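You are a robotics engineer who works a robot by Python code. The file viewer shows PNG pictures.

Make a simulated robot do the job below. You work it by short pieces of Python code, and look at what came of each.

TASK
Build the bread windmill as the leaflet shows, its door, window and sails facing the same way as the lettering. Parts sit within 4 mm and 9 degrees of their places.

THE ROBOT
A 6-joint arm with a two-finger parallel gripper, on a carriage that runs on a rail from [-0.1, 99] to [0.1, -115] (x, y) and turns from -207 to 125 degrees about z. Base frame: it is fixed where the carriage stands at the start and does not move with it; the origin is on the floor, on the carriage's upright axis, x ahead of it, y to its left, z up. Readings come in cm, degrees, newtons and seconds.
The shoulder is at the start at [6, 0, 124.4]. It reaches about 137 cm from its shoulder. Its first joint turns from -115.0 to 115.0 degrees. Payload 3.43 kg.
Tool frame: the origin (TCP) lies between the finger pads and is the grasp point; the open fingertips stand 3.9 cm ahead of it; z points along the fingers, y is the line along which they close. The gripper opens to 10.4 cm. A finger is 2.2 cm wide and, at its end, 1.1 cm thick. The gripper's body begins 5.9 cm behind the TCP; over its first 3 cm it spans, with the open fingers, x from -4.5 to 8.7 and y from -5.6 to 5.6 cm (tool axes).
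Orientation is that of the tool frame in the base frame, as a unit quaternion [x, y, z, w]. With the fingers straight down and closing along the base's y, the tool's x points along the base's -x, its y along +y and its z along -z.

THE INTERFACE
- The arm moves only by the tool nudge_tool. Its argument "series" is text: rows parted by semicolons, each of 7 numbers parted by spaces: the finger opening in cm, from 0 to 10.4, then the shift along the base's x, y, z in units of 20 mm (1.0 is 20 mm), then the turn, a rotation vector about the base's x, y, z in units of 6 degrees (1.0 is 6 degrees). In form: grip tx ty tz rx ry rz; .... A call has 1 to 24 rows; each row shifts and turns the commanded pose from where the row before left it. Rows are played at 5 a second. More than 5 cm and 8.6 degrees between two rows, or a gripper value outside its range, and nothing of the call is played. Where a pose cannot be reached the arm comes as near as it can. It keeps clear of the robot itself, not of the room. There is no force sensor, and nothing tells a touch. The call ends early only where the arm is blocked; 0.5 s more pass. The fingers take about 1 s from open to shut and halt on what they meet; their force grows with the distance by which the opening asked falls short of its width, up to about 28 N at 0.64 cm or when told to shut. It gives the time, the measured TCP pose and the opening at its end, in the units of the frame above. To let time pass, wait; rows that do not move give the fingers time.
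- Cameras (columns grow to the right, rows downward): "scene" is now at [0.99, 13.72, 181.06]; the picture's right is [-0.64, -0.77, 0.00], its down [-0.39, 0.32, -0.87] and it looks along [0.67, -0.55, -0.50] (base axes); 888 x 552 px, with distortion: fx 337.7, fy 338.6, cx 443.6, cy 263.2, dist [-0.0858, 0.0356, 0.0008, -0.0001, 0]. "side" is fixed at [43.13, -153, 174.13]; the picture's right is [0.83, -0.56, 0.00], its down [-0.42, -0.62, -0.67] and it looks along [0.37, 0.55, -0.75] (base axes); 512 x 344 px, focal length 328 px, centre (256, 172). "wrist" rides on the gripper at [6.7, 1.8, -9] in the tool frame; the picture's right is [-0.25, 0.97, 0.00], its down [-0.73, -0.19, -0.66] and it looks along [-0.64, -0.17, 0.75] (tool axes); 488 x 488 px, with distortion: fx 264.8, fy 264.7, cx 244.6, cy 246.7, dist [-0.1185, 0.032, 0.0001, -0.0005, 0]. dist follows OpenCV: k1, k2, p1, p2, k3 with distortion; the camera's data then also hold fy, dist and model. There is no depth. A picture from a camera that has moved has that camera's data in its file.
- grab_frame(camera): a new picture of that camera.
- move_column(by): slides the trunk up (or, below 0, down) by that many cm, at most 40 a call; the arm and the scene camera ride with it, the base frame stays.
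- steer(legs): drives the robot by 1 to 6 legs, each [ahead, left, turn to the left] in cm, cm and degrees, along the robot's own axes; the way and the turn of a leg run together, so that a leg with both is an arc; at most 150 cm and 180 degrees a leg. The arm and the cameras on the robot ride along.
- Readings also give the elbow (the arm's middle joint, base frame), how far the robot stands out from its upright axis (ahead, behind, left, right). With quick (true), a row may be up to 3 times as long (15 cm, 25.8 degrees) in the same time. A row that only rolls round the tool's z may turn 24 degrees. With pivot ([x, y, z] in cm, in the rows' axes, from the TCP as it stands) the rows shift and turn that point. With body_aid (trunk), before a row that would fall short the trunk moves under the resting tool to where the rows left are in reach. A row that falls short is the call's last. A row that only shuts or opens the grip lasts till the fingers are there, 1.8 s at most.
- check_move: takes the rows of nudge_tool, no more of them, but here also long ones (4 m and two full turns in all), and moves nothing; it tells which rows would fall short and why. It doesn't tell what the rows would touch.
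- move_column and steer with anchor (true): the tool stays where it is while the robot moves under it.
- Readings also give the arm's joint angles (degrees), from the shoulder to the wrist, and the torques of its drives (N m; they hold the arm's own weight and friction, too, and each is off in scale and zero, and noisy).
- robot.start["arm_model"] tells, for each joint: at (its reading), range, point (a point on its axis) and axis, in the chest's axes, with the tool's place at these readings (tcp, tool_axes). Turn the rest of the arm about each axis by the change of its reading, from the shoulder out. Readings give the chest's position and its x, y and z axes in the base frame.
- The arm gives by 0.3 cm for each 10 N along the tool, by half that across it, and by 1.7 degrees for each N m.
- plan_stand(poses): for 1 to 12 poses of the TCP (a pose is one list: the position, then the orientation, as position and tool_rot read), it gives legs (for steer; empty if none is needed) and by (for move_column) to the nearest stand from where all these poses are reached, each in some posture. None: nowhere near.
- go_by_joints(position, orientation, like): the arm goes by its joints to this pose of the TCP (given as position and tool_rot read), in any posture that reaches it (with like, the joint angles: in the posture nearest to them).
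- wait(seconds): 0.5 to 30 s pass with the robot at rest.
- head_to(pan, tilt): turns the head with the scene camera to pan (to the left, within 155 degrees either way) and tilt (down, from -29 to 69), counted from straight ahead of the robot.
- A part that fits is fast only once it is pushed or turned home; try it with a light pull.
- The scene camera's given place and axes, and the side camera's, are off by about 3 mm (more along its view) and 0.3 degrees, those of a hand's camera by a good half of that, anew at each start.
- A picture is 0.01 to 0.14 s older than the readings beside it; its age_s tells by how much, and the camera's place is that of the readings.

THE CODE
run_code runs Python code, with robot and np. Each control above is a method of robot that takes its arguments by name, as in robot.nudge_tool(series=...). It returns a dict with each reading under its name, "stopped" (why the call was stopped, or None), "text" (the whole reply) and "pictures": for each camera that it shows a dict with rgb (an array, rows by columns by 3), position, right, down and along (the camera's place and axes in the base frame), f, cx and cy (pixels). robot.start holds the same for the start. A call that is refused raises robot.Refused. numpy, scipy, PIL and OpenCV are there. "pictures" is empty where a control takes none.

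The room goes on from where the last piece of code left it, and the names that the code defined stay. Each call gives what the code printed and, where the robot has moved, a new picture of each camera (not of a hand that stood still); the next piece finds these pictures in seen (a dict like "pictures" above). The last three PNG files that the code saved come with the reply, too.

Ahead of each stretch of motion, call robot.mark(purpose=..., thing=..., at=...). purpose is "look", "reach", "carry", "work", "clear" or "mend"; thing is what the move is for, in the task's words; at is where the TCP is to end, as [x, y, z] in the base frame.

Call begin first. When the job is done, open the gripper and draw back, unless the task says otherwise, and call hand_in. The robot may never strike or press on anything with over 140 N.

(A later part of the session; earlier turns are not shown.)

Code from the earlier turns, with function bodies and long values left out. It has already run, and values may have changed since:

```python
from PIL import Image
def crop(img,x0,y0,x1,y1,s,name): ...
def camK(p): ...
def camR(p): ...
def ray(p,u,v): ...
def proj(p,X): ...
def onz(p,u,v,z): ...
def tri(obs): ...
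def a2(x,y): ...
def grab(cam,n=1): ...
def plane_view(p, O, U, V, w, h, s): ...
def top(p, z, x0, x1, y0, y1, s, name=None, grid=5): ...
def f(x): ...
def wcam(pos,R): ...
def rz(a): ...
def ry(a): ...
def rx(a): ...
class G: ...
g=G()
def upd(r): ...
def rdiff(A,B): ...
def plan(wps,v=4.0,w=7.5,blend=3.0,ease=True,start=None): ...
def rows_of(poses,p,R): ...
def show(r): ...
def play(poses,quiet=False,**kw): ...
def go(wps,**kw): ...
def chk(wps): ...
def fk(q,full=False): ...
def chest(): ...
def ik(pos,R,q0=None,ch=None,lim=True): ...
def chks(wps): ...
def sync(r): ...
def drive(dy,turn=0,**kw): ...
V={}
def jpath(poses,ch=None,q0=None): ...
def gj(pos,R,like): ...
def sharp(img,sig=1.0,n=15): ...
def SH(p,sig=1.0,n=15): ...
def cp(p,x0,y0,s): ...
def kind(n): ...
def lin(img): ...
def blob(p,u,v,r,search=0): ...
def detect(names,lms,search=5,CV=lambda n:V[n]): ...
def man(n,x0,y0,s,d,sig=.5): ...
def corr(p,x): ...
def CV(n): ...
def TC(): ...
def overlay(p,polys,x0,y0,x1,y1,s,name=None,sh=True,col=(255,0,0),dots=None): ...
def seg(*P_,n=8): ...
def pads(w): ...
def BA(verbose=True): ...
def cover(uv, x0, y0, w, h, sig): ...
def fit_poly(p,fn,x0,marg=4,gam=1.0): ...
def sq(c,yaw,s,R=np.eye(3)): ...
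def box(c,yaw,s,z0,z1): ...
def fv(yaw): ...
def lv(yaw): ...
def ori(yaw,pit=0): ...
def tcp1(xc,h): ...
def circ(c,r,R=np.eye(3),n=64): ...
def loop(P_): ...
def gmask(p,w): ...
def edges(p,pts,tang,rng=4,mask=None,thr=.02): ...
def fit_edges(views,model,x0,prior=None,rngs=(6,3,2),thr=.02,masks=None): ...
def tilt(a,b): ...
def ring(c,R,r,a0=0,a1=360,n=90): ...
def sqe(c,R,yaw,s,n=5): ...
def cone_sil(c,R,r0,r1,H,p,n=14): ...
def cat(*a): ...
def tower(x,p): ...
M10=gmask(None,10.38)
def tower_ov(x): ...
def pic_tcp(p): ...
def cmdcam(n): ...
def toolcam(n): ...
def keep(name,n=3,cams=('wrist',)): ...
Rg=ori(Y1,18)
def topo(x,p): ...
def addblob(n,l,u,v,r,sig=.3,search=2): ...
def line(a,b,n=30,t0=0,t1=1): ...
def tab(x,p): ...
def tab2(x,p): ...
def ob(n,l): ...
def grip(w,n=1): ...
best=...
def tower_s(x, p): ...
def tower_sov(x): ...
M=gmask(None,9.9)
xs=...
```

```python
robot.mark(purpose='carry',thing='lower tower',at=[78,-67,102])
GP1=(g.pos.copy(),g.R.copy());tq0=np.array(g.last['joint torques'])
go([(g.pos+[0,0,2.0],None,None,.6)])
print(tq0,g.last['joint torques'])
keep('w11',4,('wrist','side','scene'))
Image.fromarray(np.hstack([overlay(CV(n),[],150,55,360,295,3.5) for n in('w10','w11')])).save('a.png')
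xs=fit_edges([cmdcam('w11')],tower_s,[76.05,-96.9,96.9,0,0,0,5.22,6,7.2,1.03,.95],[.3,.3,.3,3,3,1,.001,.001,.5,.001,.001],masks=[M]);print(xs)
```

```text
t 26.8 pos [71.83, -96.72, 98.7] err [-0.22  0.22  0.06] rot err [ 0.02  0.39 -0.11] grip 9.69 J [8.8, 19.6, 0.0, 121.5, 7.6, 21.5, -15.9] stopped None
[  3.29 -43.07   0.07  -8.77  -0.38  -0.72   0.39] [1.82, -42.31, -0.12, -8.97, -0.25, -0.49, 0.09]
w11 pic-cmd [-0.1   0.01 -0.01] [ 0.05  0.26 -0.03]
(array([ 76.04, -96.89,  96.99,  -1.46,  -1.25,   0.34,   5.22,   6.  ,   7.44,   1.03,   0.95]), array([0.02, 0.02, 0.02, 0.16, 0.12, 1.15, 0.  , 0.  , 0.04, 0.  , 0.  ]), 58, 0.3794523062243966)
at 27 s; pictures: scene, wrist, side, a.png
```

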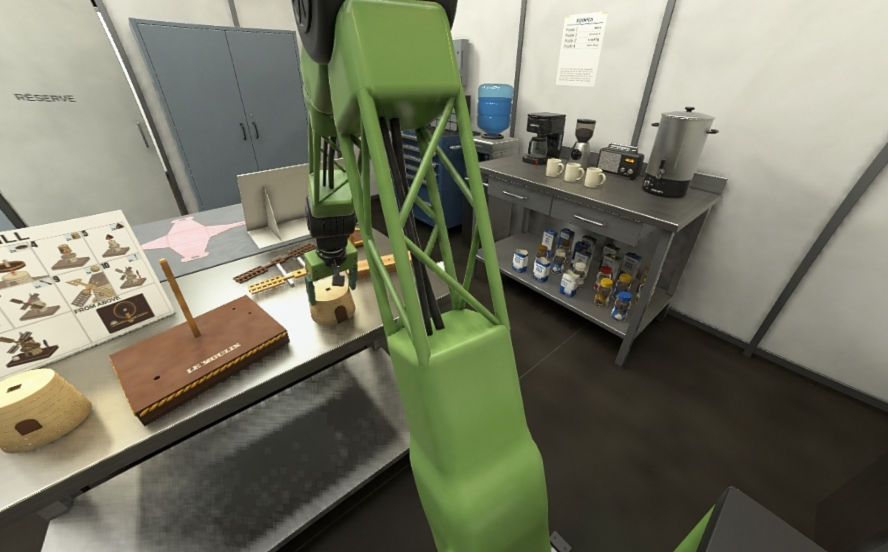

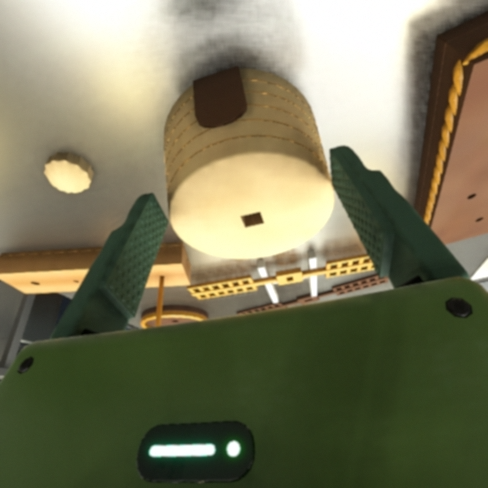

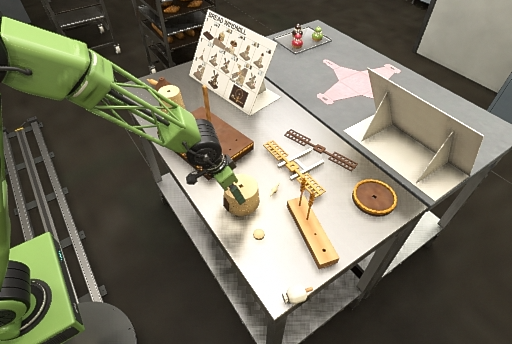

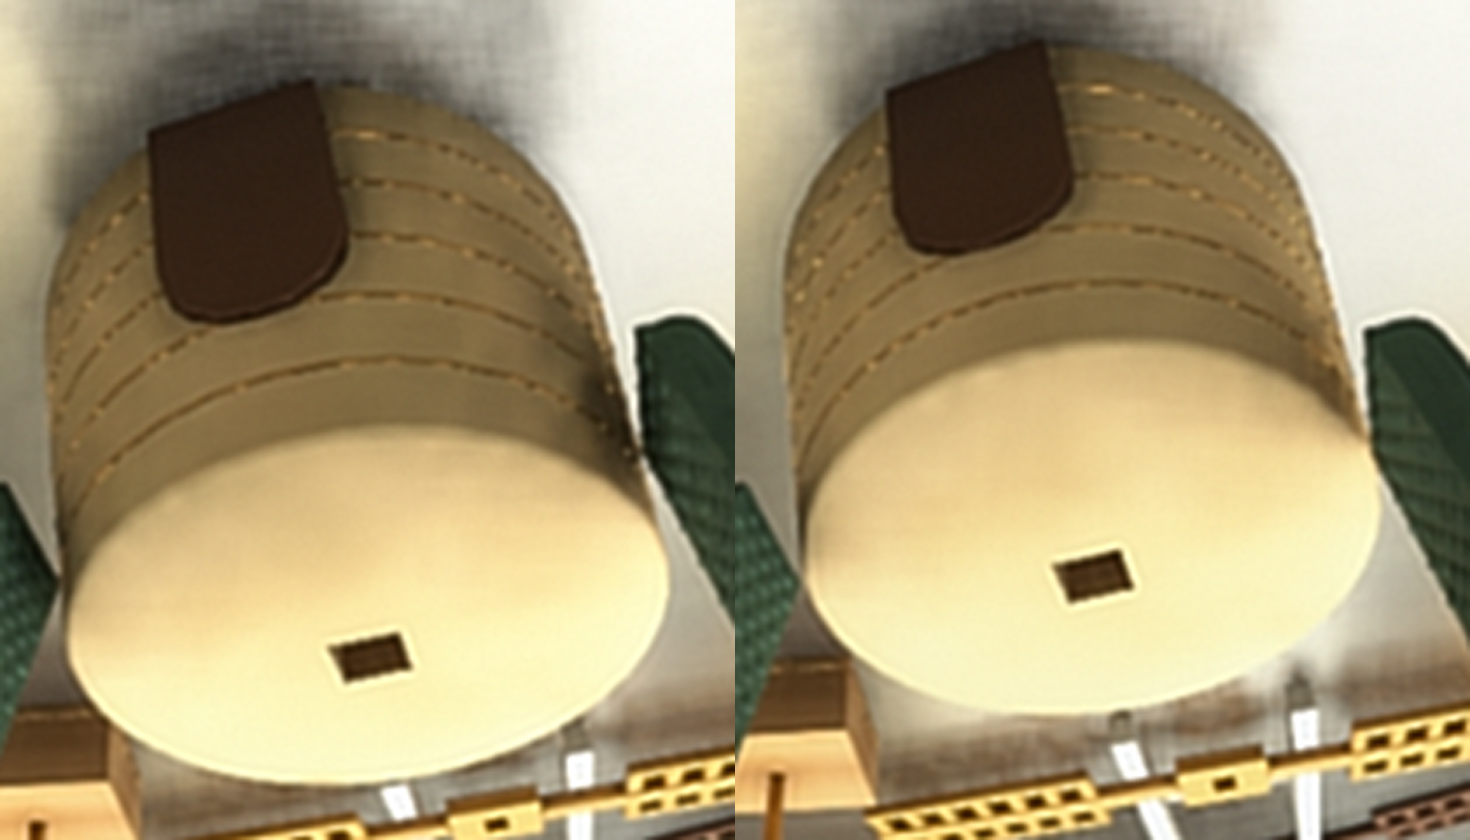

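```python
M=gmask(None,9.7)
b=blob(V['w11'],252,219,14,2);bs=blob(V['w11_side'],240,186,3,1);bc=blob(V['w11_scene'],328.3,289,3,1)
print(np.array(b),np.array(bs),np.array(bc))
print(tri([(CV('w11'),*b[:2]),(CV('w11_side'),*bs[:2]),(CV('w11_scene'),*bc[:2])]))
h=onz(CV('w11'),*b[:2],94.95);print(h)
xs=fit_edges([CV('w11')],tower_s,[*h,0,0,0,5.22,6,7.2,1.03,.96],[.1,.1,.1,1,1,1,.001,.001,.5,.1,.1],masks=[M]);print(xs)
overlay(CV('w11'),tower_ov([*h,0,0,0,5.22,6,7.3]),140,50,370,280,6,'a.png')
Image.fromarray(np.hstack([overlay(CV('w11_side'),tower_ov([*h,0,0,0,5.22,6,7.3]),210,165,270,225,12,sh=False),overlay(CV('w11_scene'),tower_ov([*h,0,0,0,5.22,6,7.3]),304,275,364,335,12,sh=False)])).save('b.png')
```

```text
[252.05 219.15   0.03   0.7 ] [240.51 185.54   0.32   0.7 ] [327.61 288.88   0.07   0.7 ]
(array([ 76.08, -97.  ,  94.92]), [0.04, 0.01, 0.04])
[ 76.11 -97.    94.95]
(array([ 76.13, -96.95,  94.97,  -1.22,   1.42,   8.43,   5.22,   6.  ,   6.99,   1.03,   0.98]), array([0.09, 0.02, 0.07, 0.08, 0.1 , 1.63, 0.  , 0.  , 0.07, 0.01, 0.01]), 150, 0.19043146678810832)
at 27 s; pictures: a.png, b.png
```

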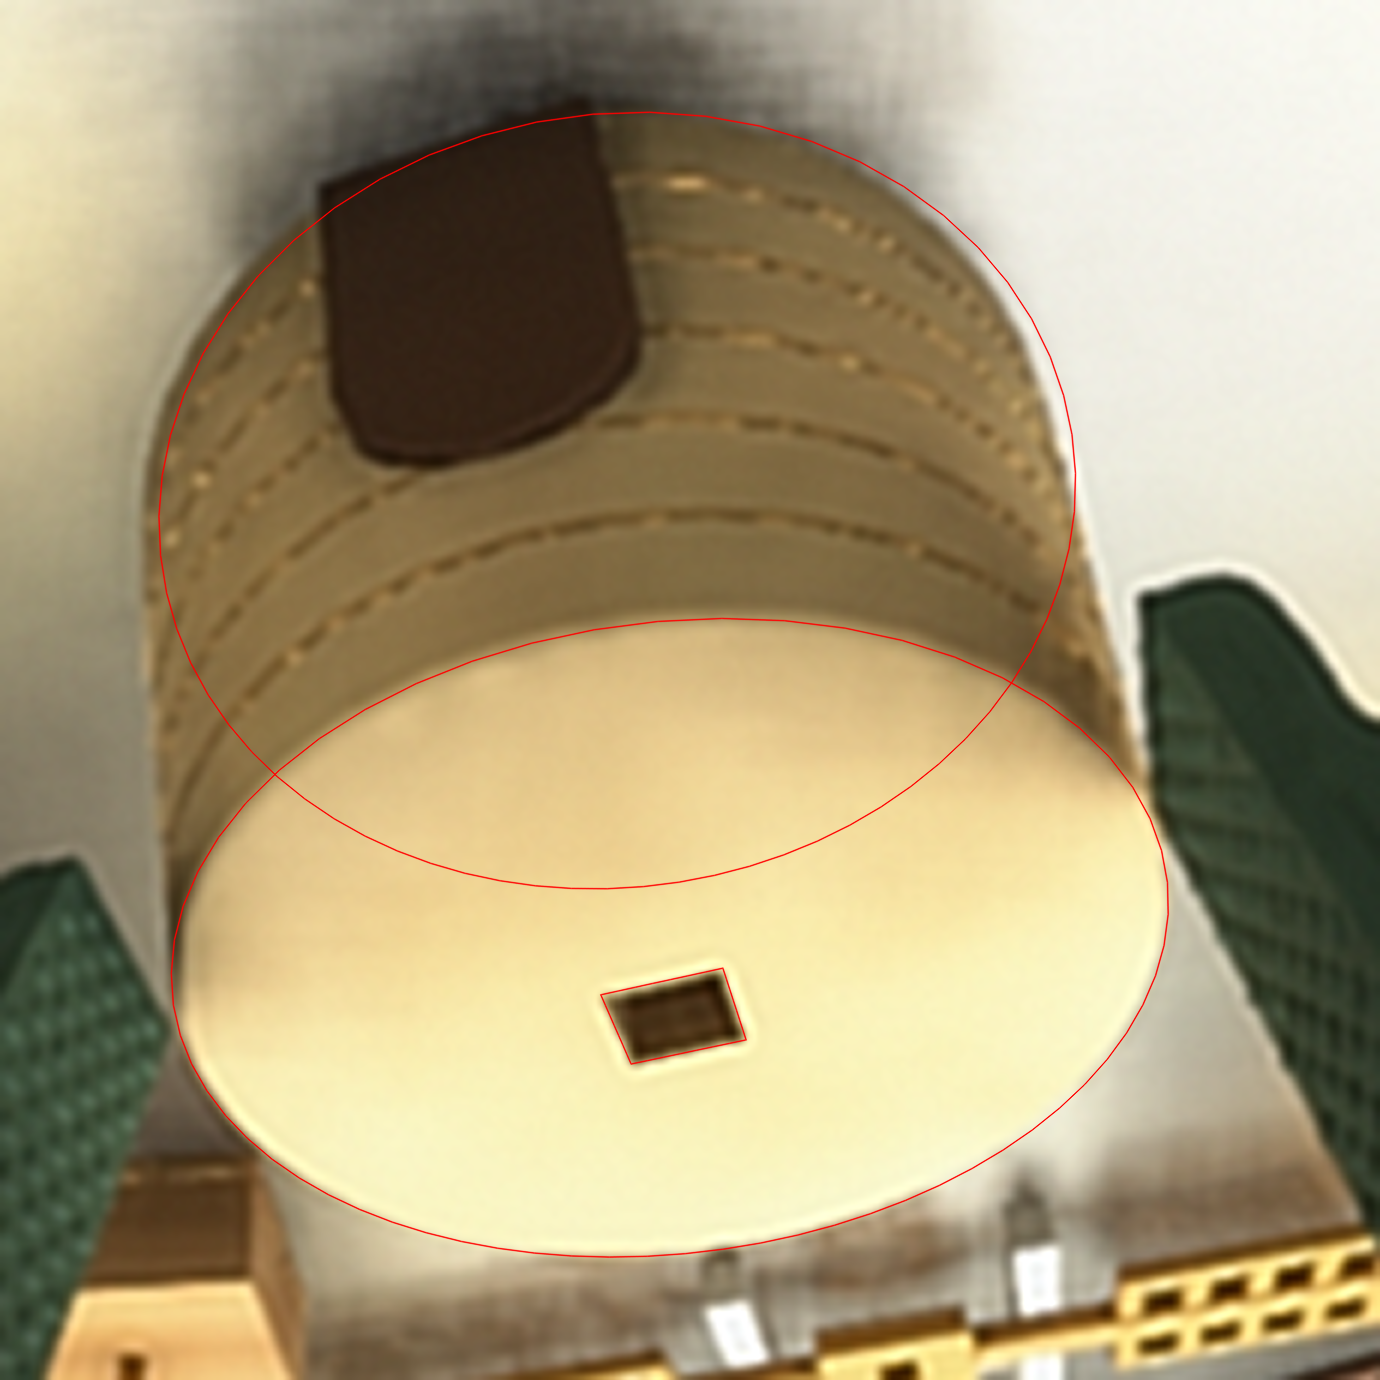

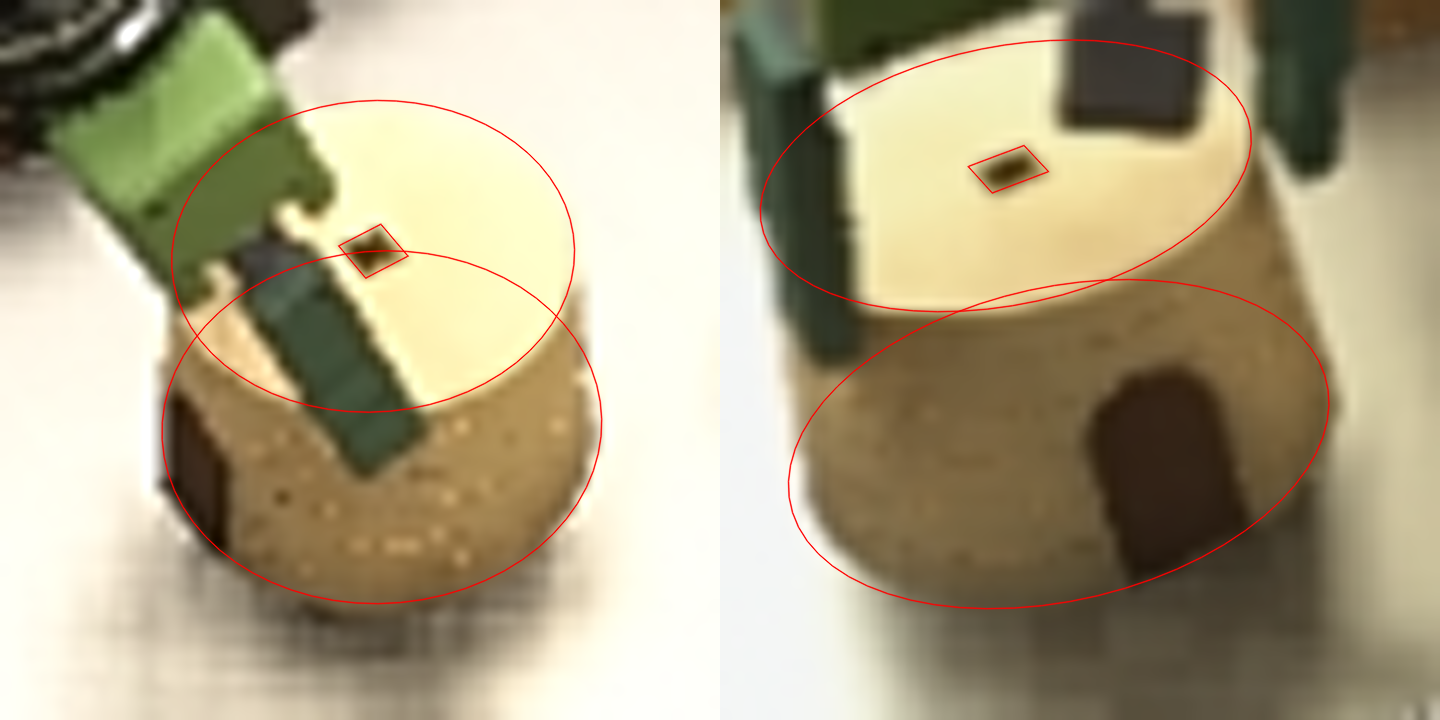

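```python
def tbox(lo,hi,pos,R):
    C=np.array([[x,y,z] for x in(lo[0],hi[0]) for y in(lo[1],hi[1]) for z in(lo[2],hi[2])])
    E=[(0,1),(2,3),(4,5),(6,7),(0,2),(1,3),(4,6),(5,7),(0,4),(1,5),(2,6),(3,7)]
    W=pos+C@R.T;return [seg(W[a],W[b],n=3) for a,b in E]
pp,pR=pic_tcp(V['w11'])
B=tbox([-2.3,-5.6,-11],[2.3,5.6,-5.9],pp,pR)+tbox([-4.5,-1.5,-11],[-2.3,1.5,-8.3],pp,pR)
Image.fromarray(np.hstack([overlay(CV('w11_side'),B,170,135,250,210,9,sh=False),overlay(CV('w11_side'),[],170,135,250,210,9,sh=False)])).save('a.png')
pp,pR=pic_tcp(V['w5'])
B=tbox([-2.3,-5.6,-11],[2.3,5.6,-5.9],pp,pR)+tbox([-4.5,-1.5,-11],[-2.3,1.5,-8.3],pp,pR)
Image.fromarray(np.hstack([overlay(CV('w5_scene'),B,280,120,375,245,7,sh=False),overlay(CV('w5_scene'),[],280,120,375,245,7,sh=False)])).save('b.png')
```

```text
at 27 s; pictures: a.png, b.png
```

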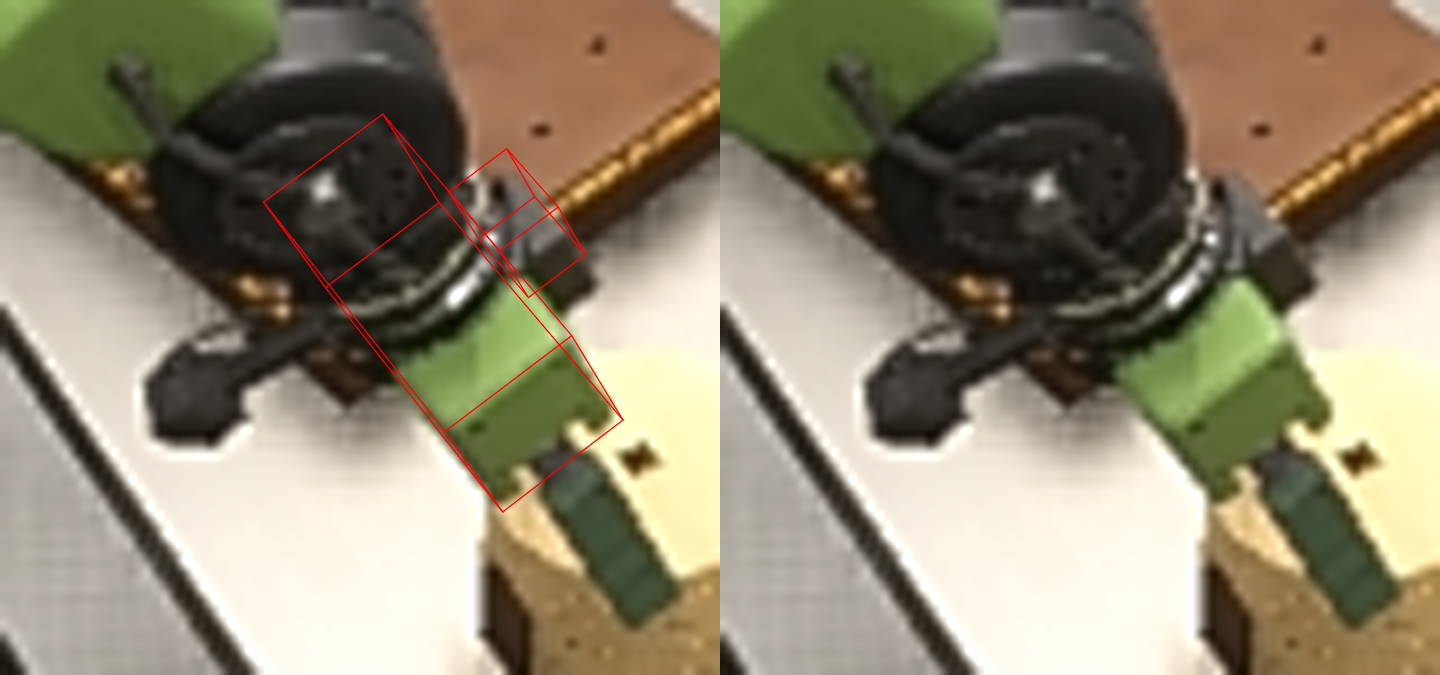

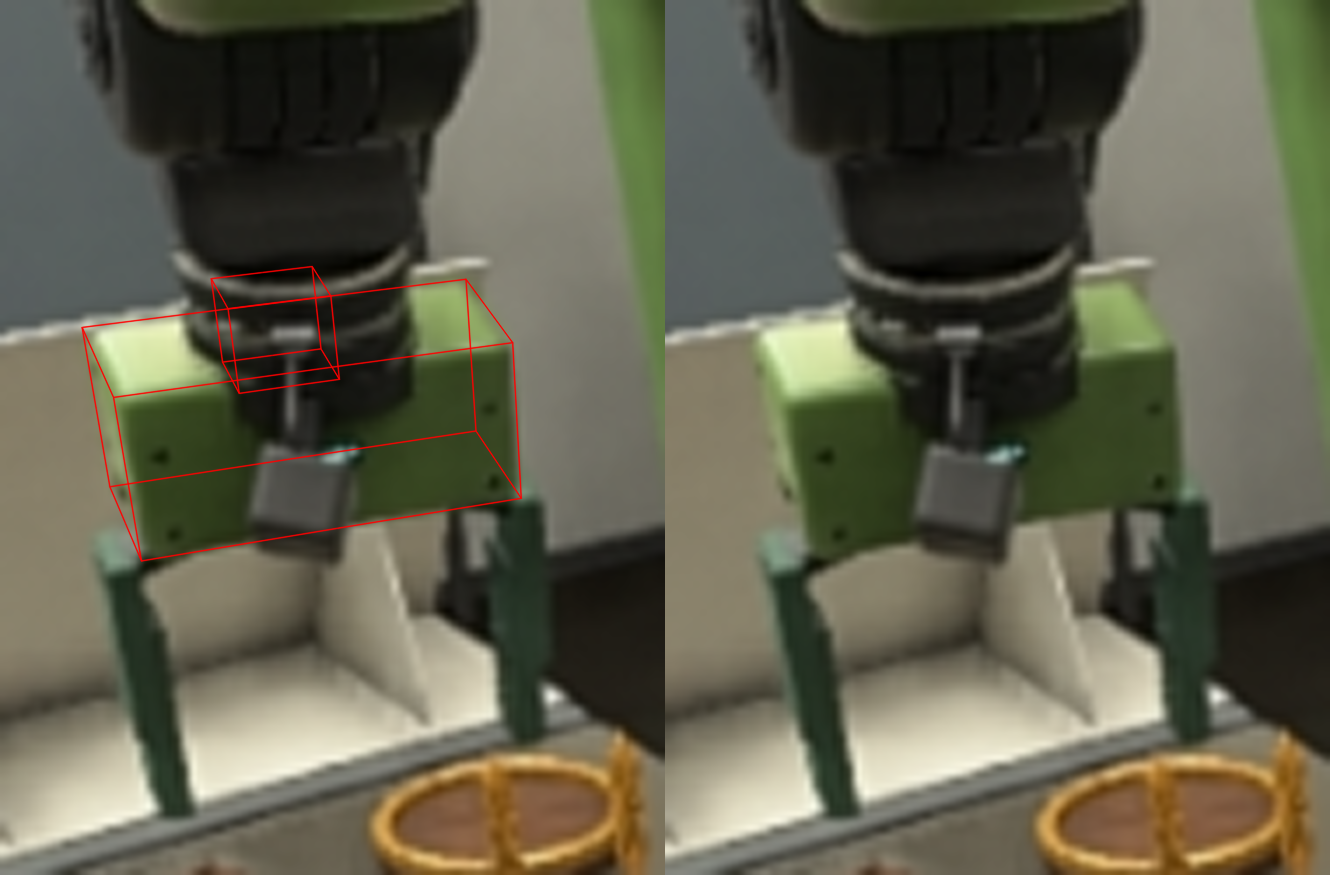

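```python
T1=np.array([76.1,-97.03,95.2])
robot.mark(purpose='mend',thing='lower tower',at=tcp1(1.15,1.3).tolist())
grip(10.4,1)
go([(tcp1(1.9,1.3),Rg,10.4,.5),(tcp1(1.15,1.3),Rg,10.4,.3)])
keep('w12',3)
grip(8.6,2)
keep('w13',3);GP1=(g.pos.copy(),g.R.copy());tq0=np.array(g.last['joint torques'])
robot.mark(purpose='carry',thing='lower tower',at=[78,-67,102])
go([(g.pos+[0,0,1.5],None,None,.5)])
print(tq0,g.last['joint torques'])
keep('w14',4,('wrist','side','scene'))
Image.fromarray(np.hstack([overlay(CV(n),[],150,55,360,295,2.4) for n in('w12','w13','w14')])).save('a.png')
```

```text
t 27.4 pos [71.83, -96.72, 98.69] err [-0.22  0.22  0.05] rot err [ 0.02  0.39 -0.11] grip 10.4 J [8.8, 19.6, 0.0, 121.5, 7.6, 21.5, -16.0] stopped None
t 29.1 pos [72.36, -97.01, 97.26] err [-0.34  0.02 -0.01] rot err [0.11 0.39 0.02] grip 10.4 J [8.9, 20.9, 0.0, 121.6, 8.7, 20.2, -17.3] stopped None
w12 pic-cmd [-0.33  0.05  0.13] [0.17 0.3  0.09]
t 29.9 pos [72.32, -97.02, 97.23] err [-0.38  0.01 -0.04] rot err [0.21 0.05 0.15] grip 9.51 J [8.9, 20.8, 0.0, 121.9, 9.2, 19.8, -17.7] stopped None
w13 pic-cmd [-0.29 -0.   -0.05] [0.28 0.07 0.16]
t 31.3 pos [72.55, -97.03, 98.63] err [-0.15  0.   -0.14] rot err [0.11 0.17 0.02] grip 9.32 J [8.9, 19.9, 0.0, 120.9, 8.0, 21.8, -16.4] stopped None
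[  0.15 -43.57  -0.14  -9.29  -0.31  -0.51  -0.02] [1.51, -45.49, -0.11, -10.84, -0.14, -0.97, -0.05]
w14 pic-cmd [-0.27  0.04  0.02] [0.18 0.12 0.11]
at 31 s; pictures: scene, wrist, side, a.png
```

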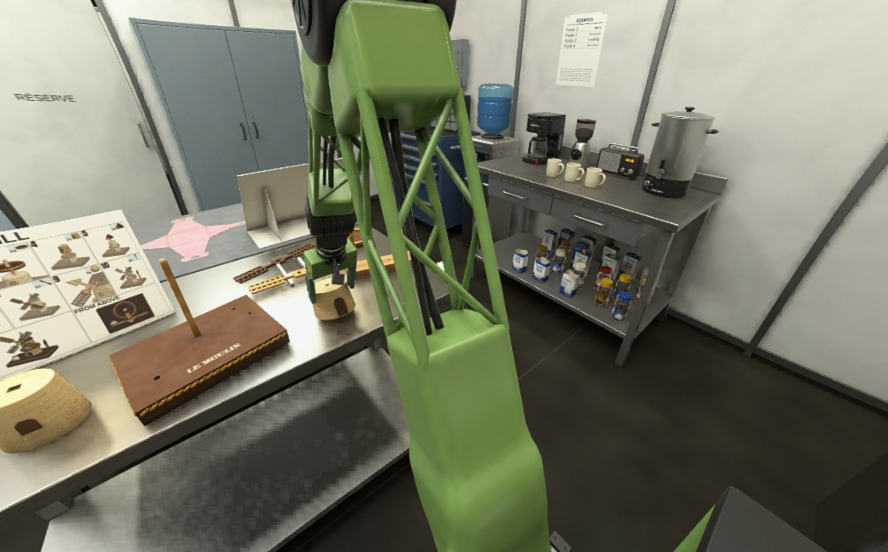

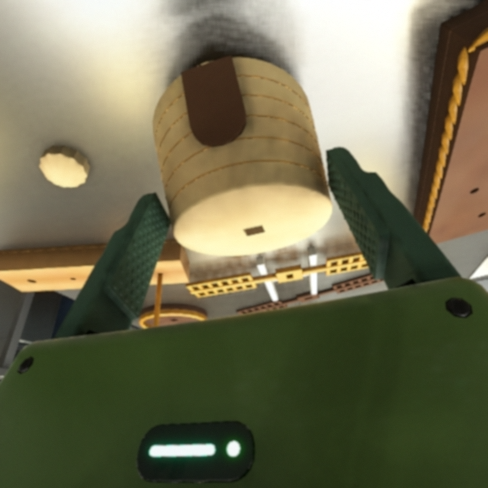

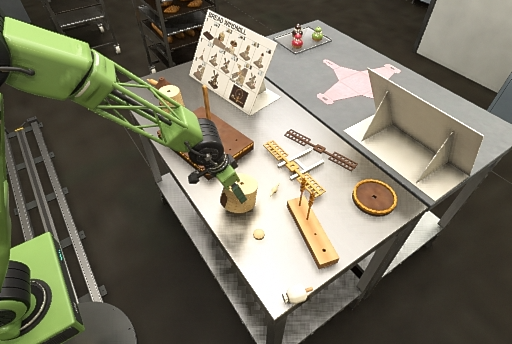

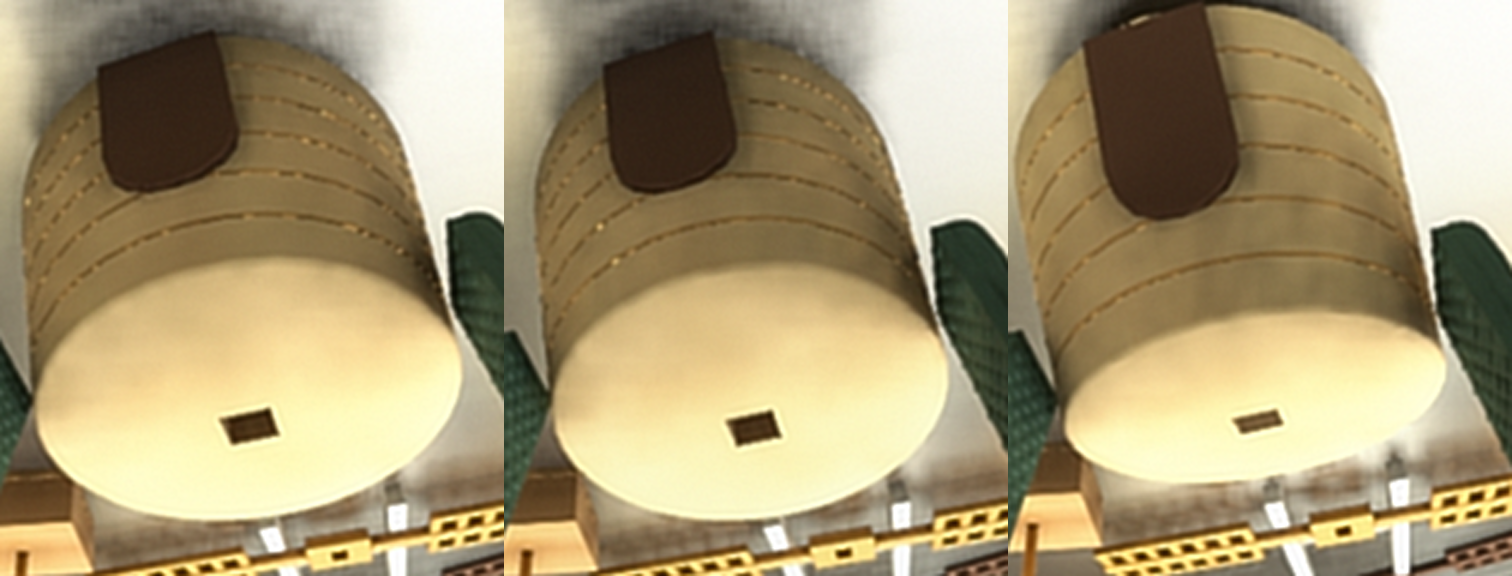

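```python
robot.mark(purpose='mend',thing='lower tower',at=[76.3,-97,100.2])
go([(GP1[0],None,None,.5)])
grip(10.4,1)
go([(g.pos+[-.4,0,2.6],None,None,.8),([76.5,-97.03,100.3],ori(0,0),None,1.5)],w=5)
keep('w15',4,('wrist','side','scene'))
b=blob(V['w15'],*proj(CV('w15'),[76.3,-97,94.95])[0],18,10);print(np.array(b))
h=onz(CV('w15'),*b[:2],94.95);print(h)
xs=fit_edges([CV('w15')],tower_s,[*h,0,0,0,5.22,6,7.2,1.02,.99],[.1,.1,.1,1,1,1,.001,.001,.5,.1,.1],masks=[M10]);print(xs)
print(fit_poly(CV('w15'),lambda x:sq([x[0],x[1],94.95],x[2],x[3]),[h[0],h[1],0,1.3],gam=2.2))
overlay(CV('w15'),tower_ov([*h,0,0,0,5.22,6,7.3]),110,40,400,320,4.5,'a.png');
```

```text
t 32.6 pos [72.52, -96.84, 97.38] err [-0.18  0.19  0.11] rot err [0.23 0.17 0.04] grip 9.27 J [8.9, 20.8, 0.0, 121.7, 9.1, 20.0, -17.6] stopped None
t 33.1 pos [72.47, -97.01, 97.21] err [-0.23  0.02 -0.06] rot err [ 0.23 -0.06  0.04] grip 10.4 J [8.9, 20.9, 0.0, 121.8, 9.2, 19.9, -17.8] stopped None
t 35.2 pos [76.36, -97.0, 100.42] err [-0.14  0.03  0.12] rot err [-0.11 -0.11  0.11] grip 10.4 J [7.5, 25.1, 0.0, 106.8, -0.2, 48.0, -8.0] stopped None
w15 pic-cmd [-0.3 -0.1  0.1] [-0.03 -0.03  0.12]
[245.71 171.5    0.03   0.7 ]
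[ 76.07 -96.85  94.95]
(array([ 76.07, -96.81,  94.95,  -1.62,   1.05,   7.29,   5.22,   6.  ,   7.6 ,   1.01,   0.97]), array([0.04, 0.01, 0.09, 0.08, 0.09, 0.87, 0.  , 0.  , 0.13, 0.01, 0.01]), 161, 0.15658091845161773)
(array([ 76.09, -96.86,  -0.17,   1.28,   0.95]), 0.014756469505667441)
at 35 s; pictures: scene, wrist, side, a.png
```

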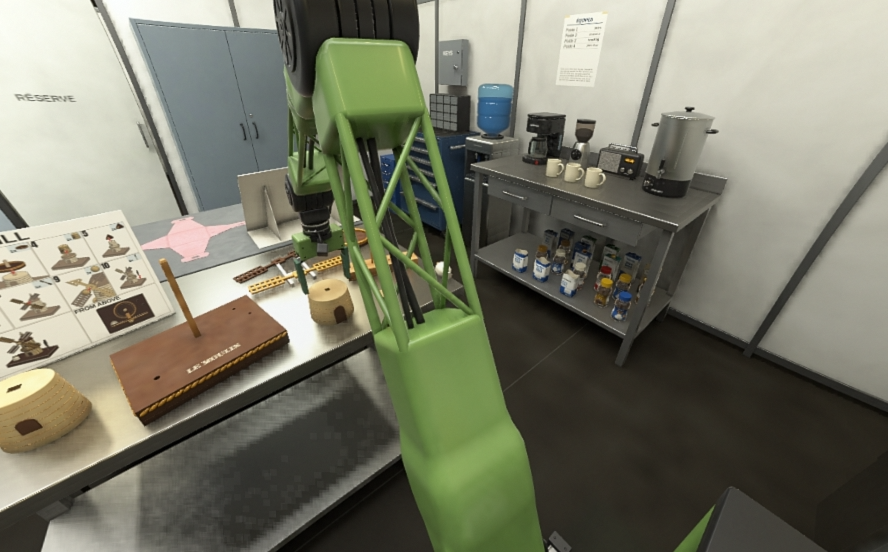

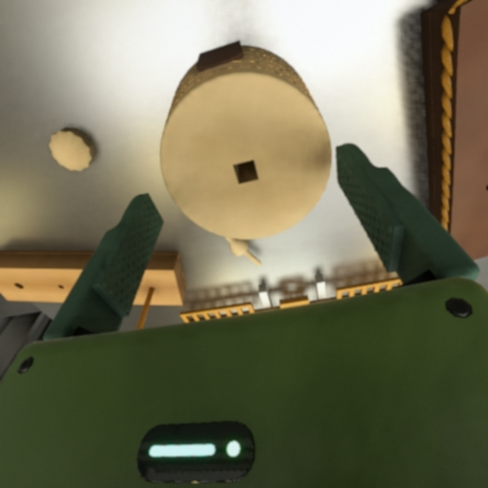

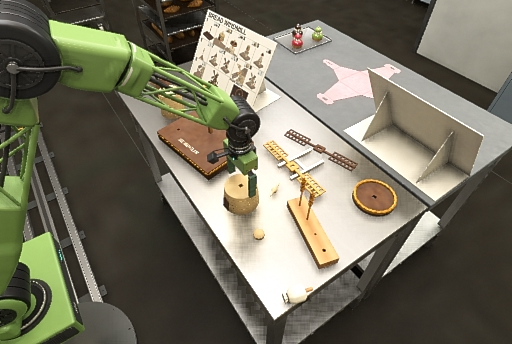

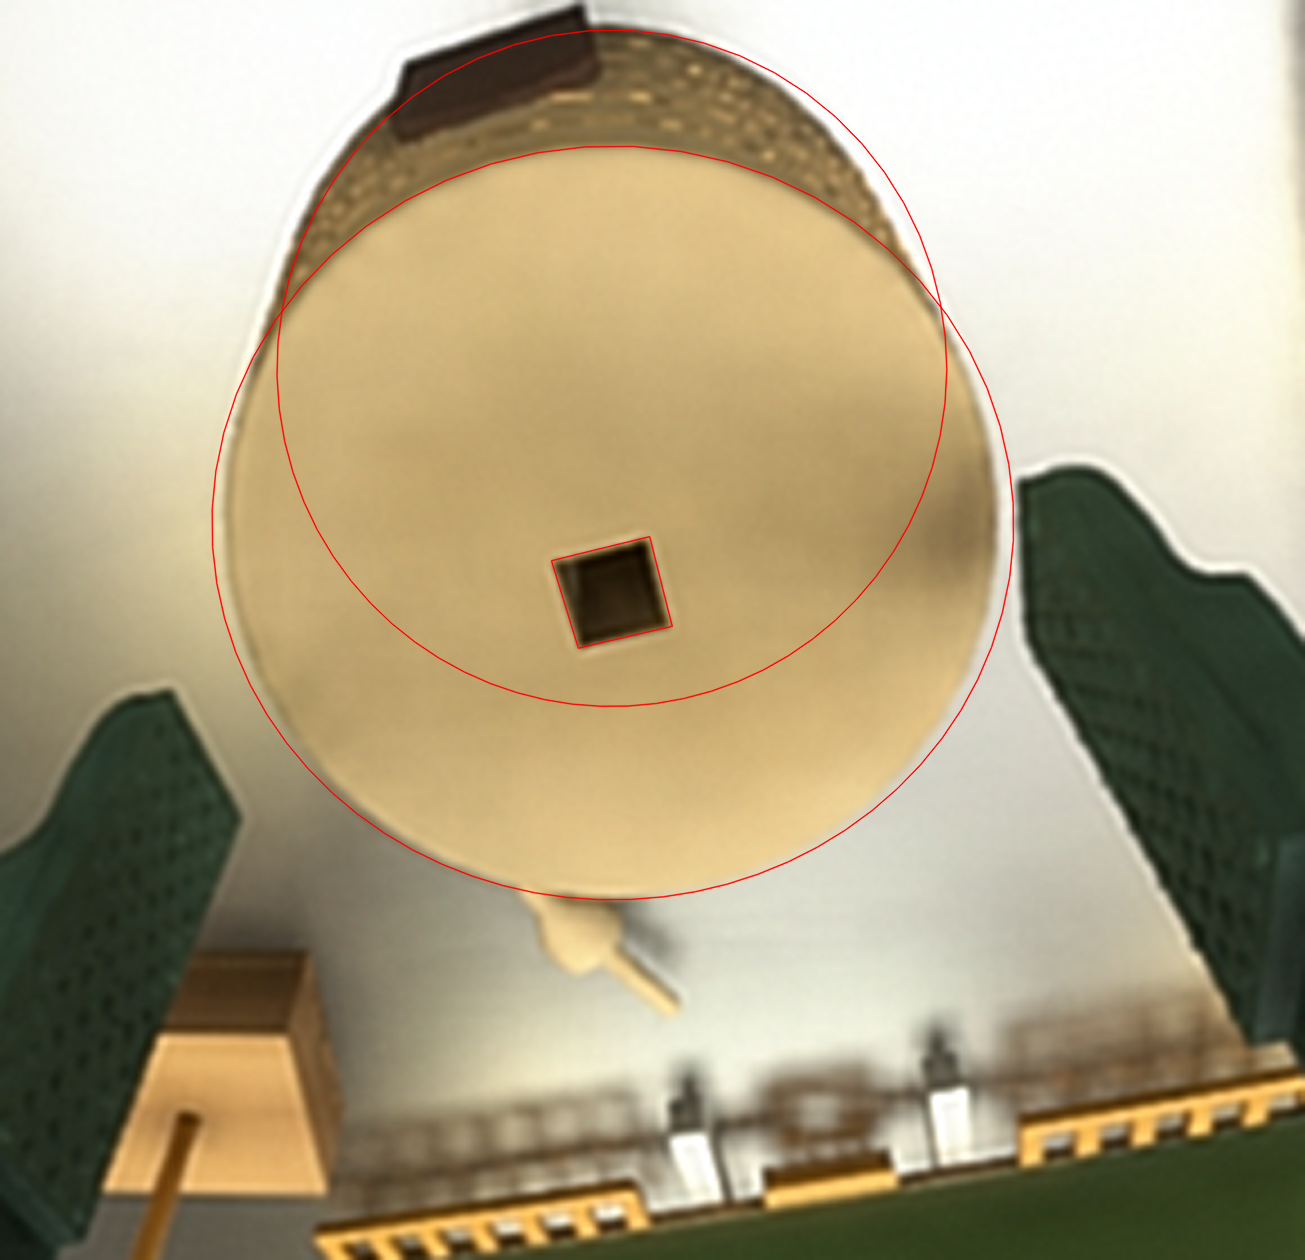

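```python
robot.mark(purpose='reach',thing='lower tower',at=[76.0,-96.9,97.8])
tq0=np.array(g.last['joint torques'])
go([([76.3,-96.83,99.6],ori(0,0),None,.5),([76.3,-96.83,97.8],ori(0,0),None,.35)])
print(tq0,g.last['joint torques'])
keep('w16',4,('wrist','side','scene'))
b=blob(V['w16'],*proj(CV('w16'),[76.08,-96.85,94.95])[0],20,5);print(np.array(b))
h=onz(CV('w16'),*b[:2],94.95);print(h)
overlay(CV('w16'),tower_ov([*h,0,0,0,5.22,6,7.3]),110,40,400,320,4.5,'a.png');
```

```text
t 37.0 pos [76.15, -96.91, 97.93] err [-0.15 -0.08  0.13] rot err [-0.11 -0.11  0.11] grip 10.4 J [7.4, 26.3, 0.0, 108.4, -0.1, 45.2, -8.0] stopped None
[  2.01 -47.83  -0.62  -9.6   -0.26  -0.05   0.04] [2.43, -51.77, -0.09, -10.28, -0.21, 0.18, 0.07]
w16 pic-cmd [-0.05  0.01  0.09] [ 0.15 -0.05  0.11]
[241.74 195.05   0.06   0.7 ]
[ 76.2  -96.78  94.95]
at 37 s; pictures: scene, wrist, side, a.png
```

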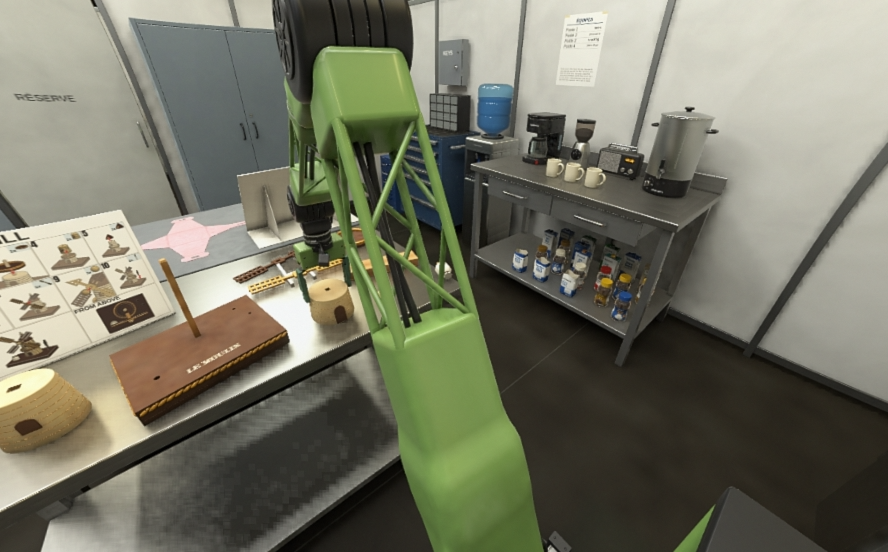

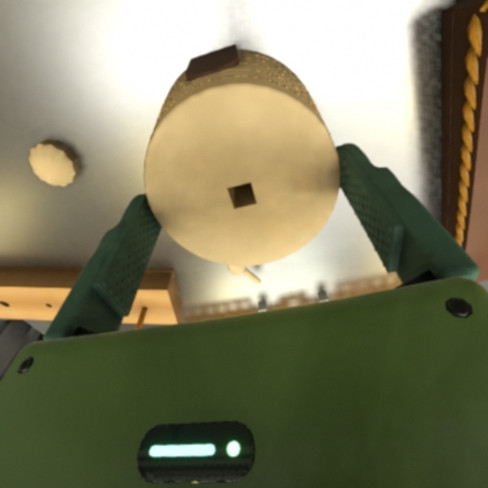

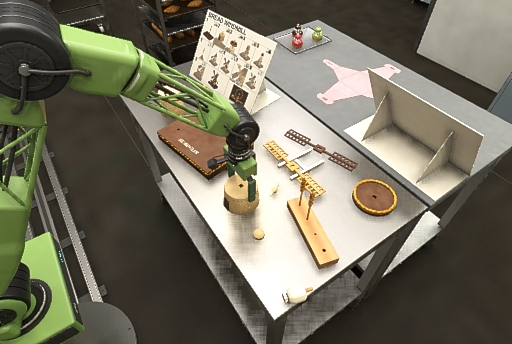

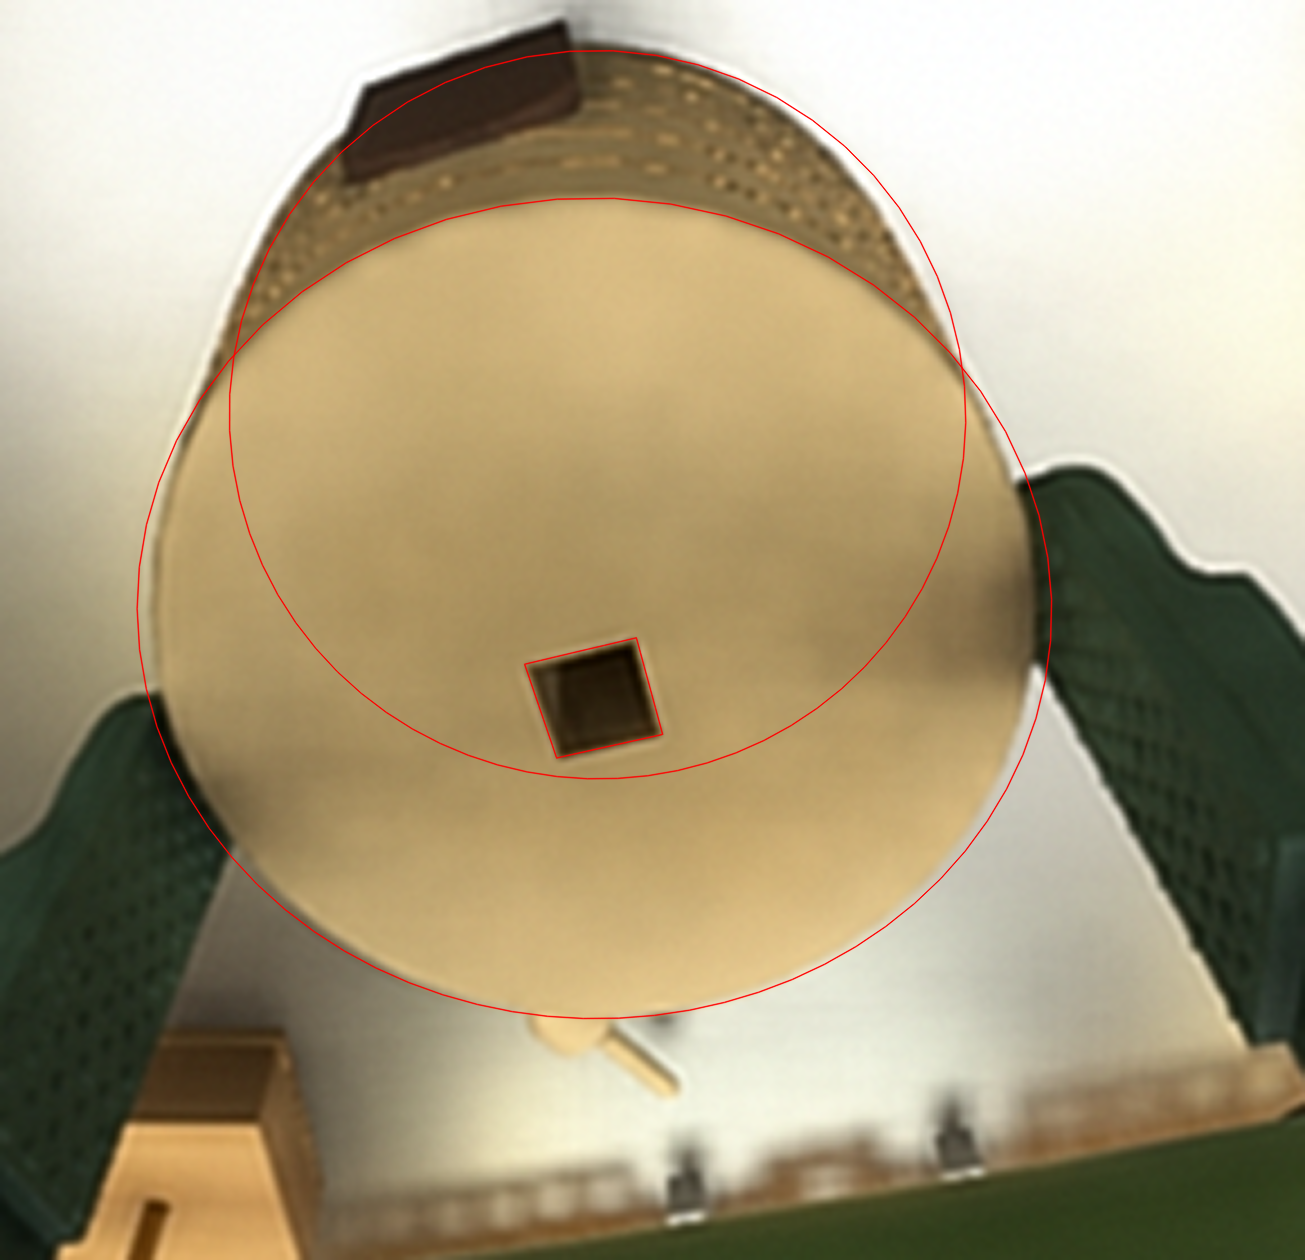

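```python
def rect(c,yaw,a,b,R=np.eye(3)): return np.array(c)+(np.array([[a,b,0],[a,-b,0],[-a,-b,0],[-a,b,0]])/2)@(R@rz(yaw)).T
print(fit_poly(CV('w16'),lambda x:rect([x[0],x[1],94.95],x[2],x[3],x[4]),[h[0],h[1],0,1.3,1.3],gam=2.2))
go([([76.28,-96.8,97.3],ori(0,0),None,.35)])
tq0=np.array(g.last['joint torques'])
grip(9.85,3)
keep('w17',3);GP1=(g.pos.copy(),g.R.copy())
robot.mark(purpose='carry',thing='lower tower',at=[81.9,-66.4,101.5])
go([(g.pos+[0,0,1.5],None,None,.5)])
print(tq0,g.last['joint torques'])
keep('w18',4,('wrist','side','scene'))
Image.fromarray(np.hstack([overlay(CV(n),[],130,30,360,295,3) for n in('w17','w18')])).save('a.png')
for n in('w17','w18'):
    print(fit_poly(toolcam(n),lambda x:rect([x[0],x[1],2.45],x[2],x[3],x[4]),[0,0,0,1.3,1.3],gam=2.2))
```

```text
(array([ 76.22, -96.78,   0.84,   1.31,   1.26,   0.93]), 0.012829428868261451)
t 37.9 pos [76.08, -96.77, 97.32] err [-0.2   0.03  0.02] rot err [-0.11 -0.11  0.11] grip 10.4 J [7.3, 26.5, 0.0, 108.7, -0.2, 44.7, -7.9] stopped None
t 38.8 pos [76.06, -96.7, 97.42] err [-0.22  0.1   0.12] rot err [ 0.11 -0.11  0.  ] grip 9.99 J [7.4, 26.4, 0.0, 108.8, 0.1, 44.7, -8.1] stopped None
w17 pic-cmd [-0.25 -0.05  0.13] [ 0.27 -0.17  0.08]
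t 40.1 pos [76.06, -96.83, 98.88] err [-0.22 -0.03  0.08] rot err [-0.11 -0.11  0.11] grip 9.89 J [7.3, 25.7, 0.0, 108.0, -0.2, 46.1, -7.9] stopped None
[  1.92 -52.07  -0.22 -10.26  -0.25   0.15   0.06] [2.22, -53.04, -0.07, -10.34, -0.44, 0.0, 0.02]
w18 pic-cmd [-0.15  0.03  0.14] [ 0.02 -0.11  0.18]
(array([ 0.01,  0.02, -0.38,  1.3 ,  1.21,  0.96]), 0.013254430301005692)
(array([ 0.57,  0.18, -0.94,  0.83,  1.11,  1.06]), 0.020417391858420255)
at 40 s; pictures: scene, wrist, side, a.png
```

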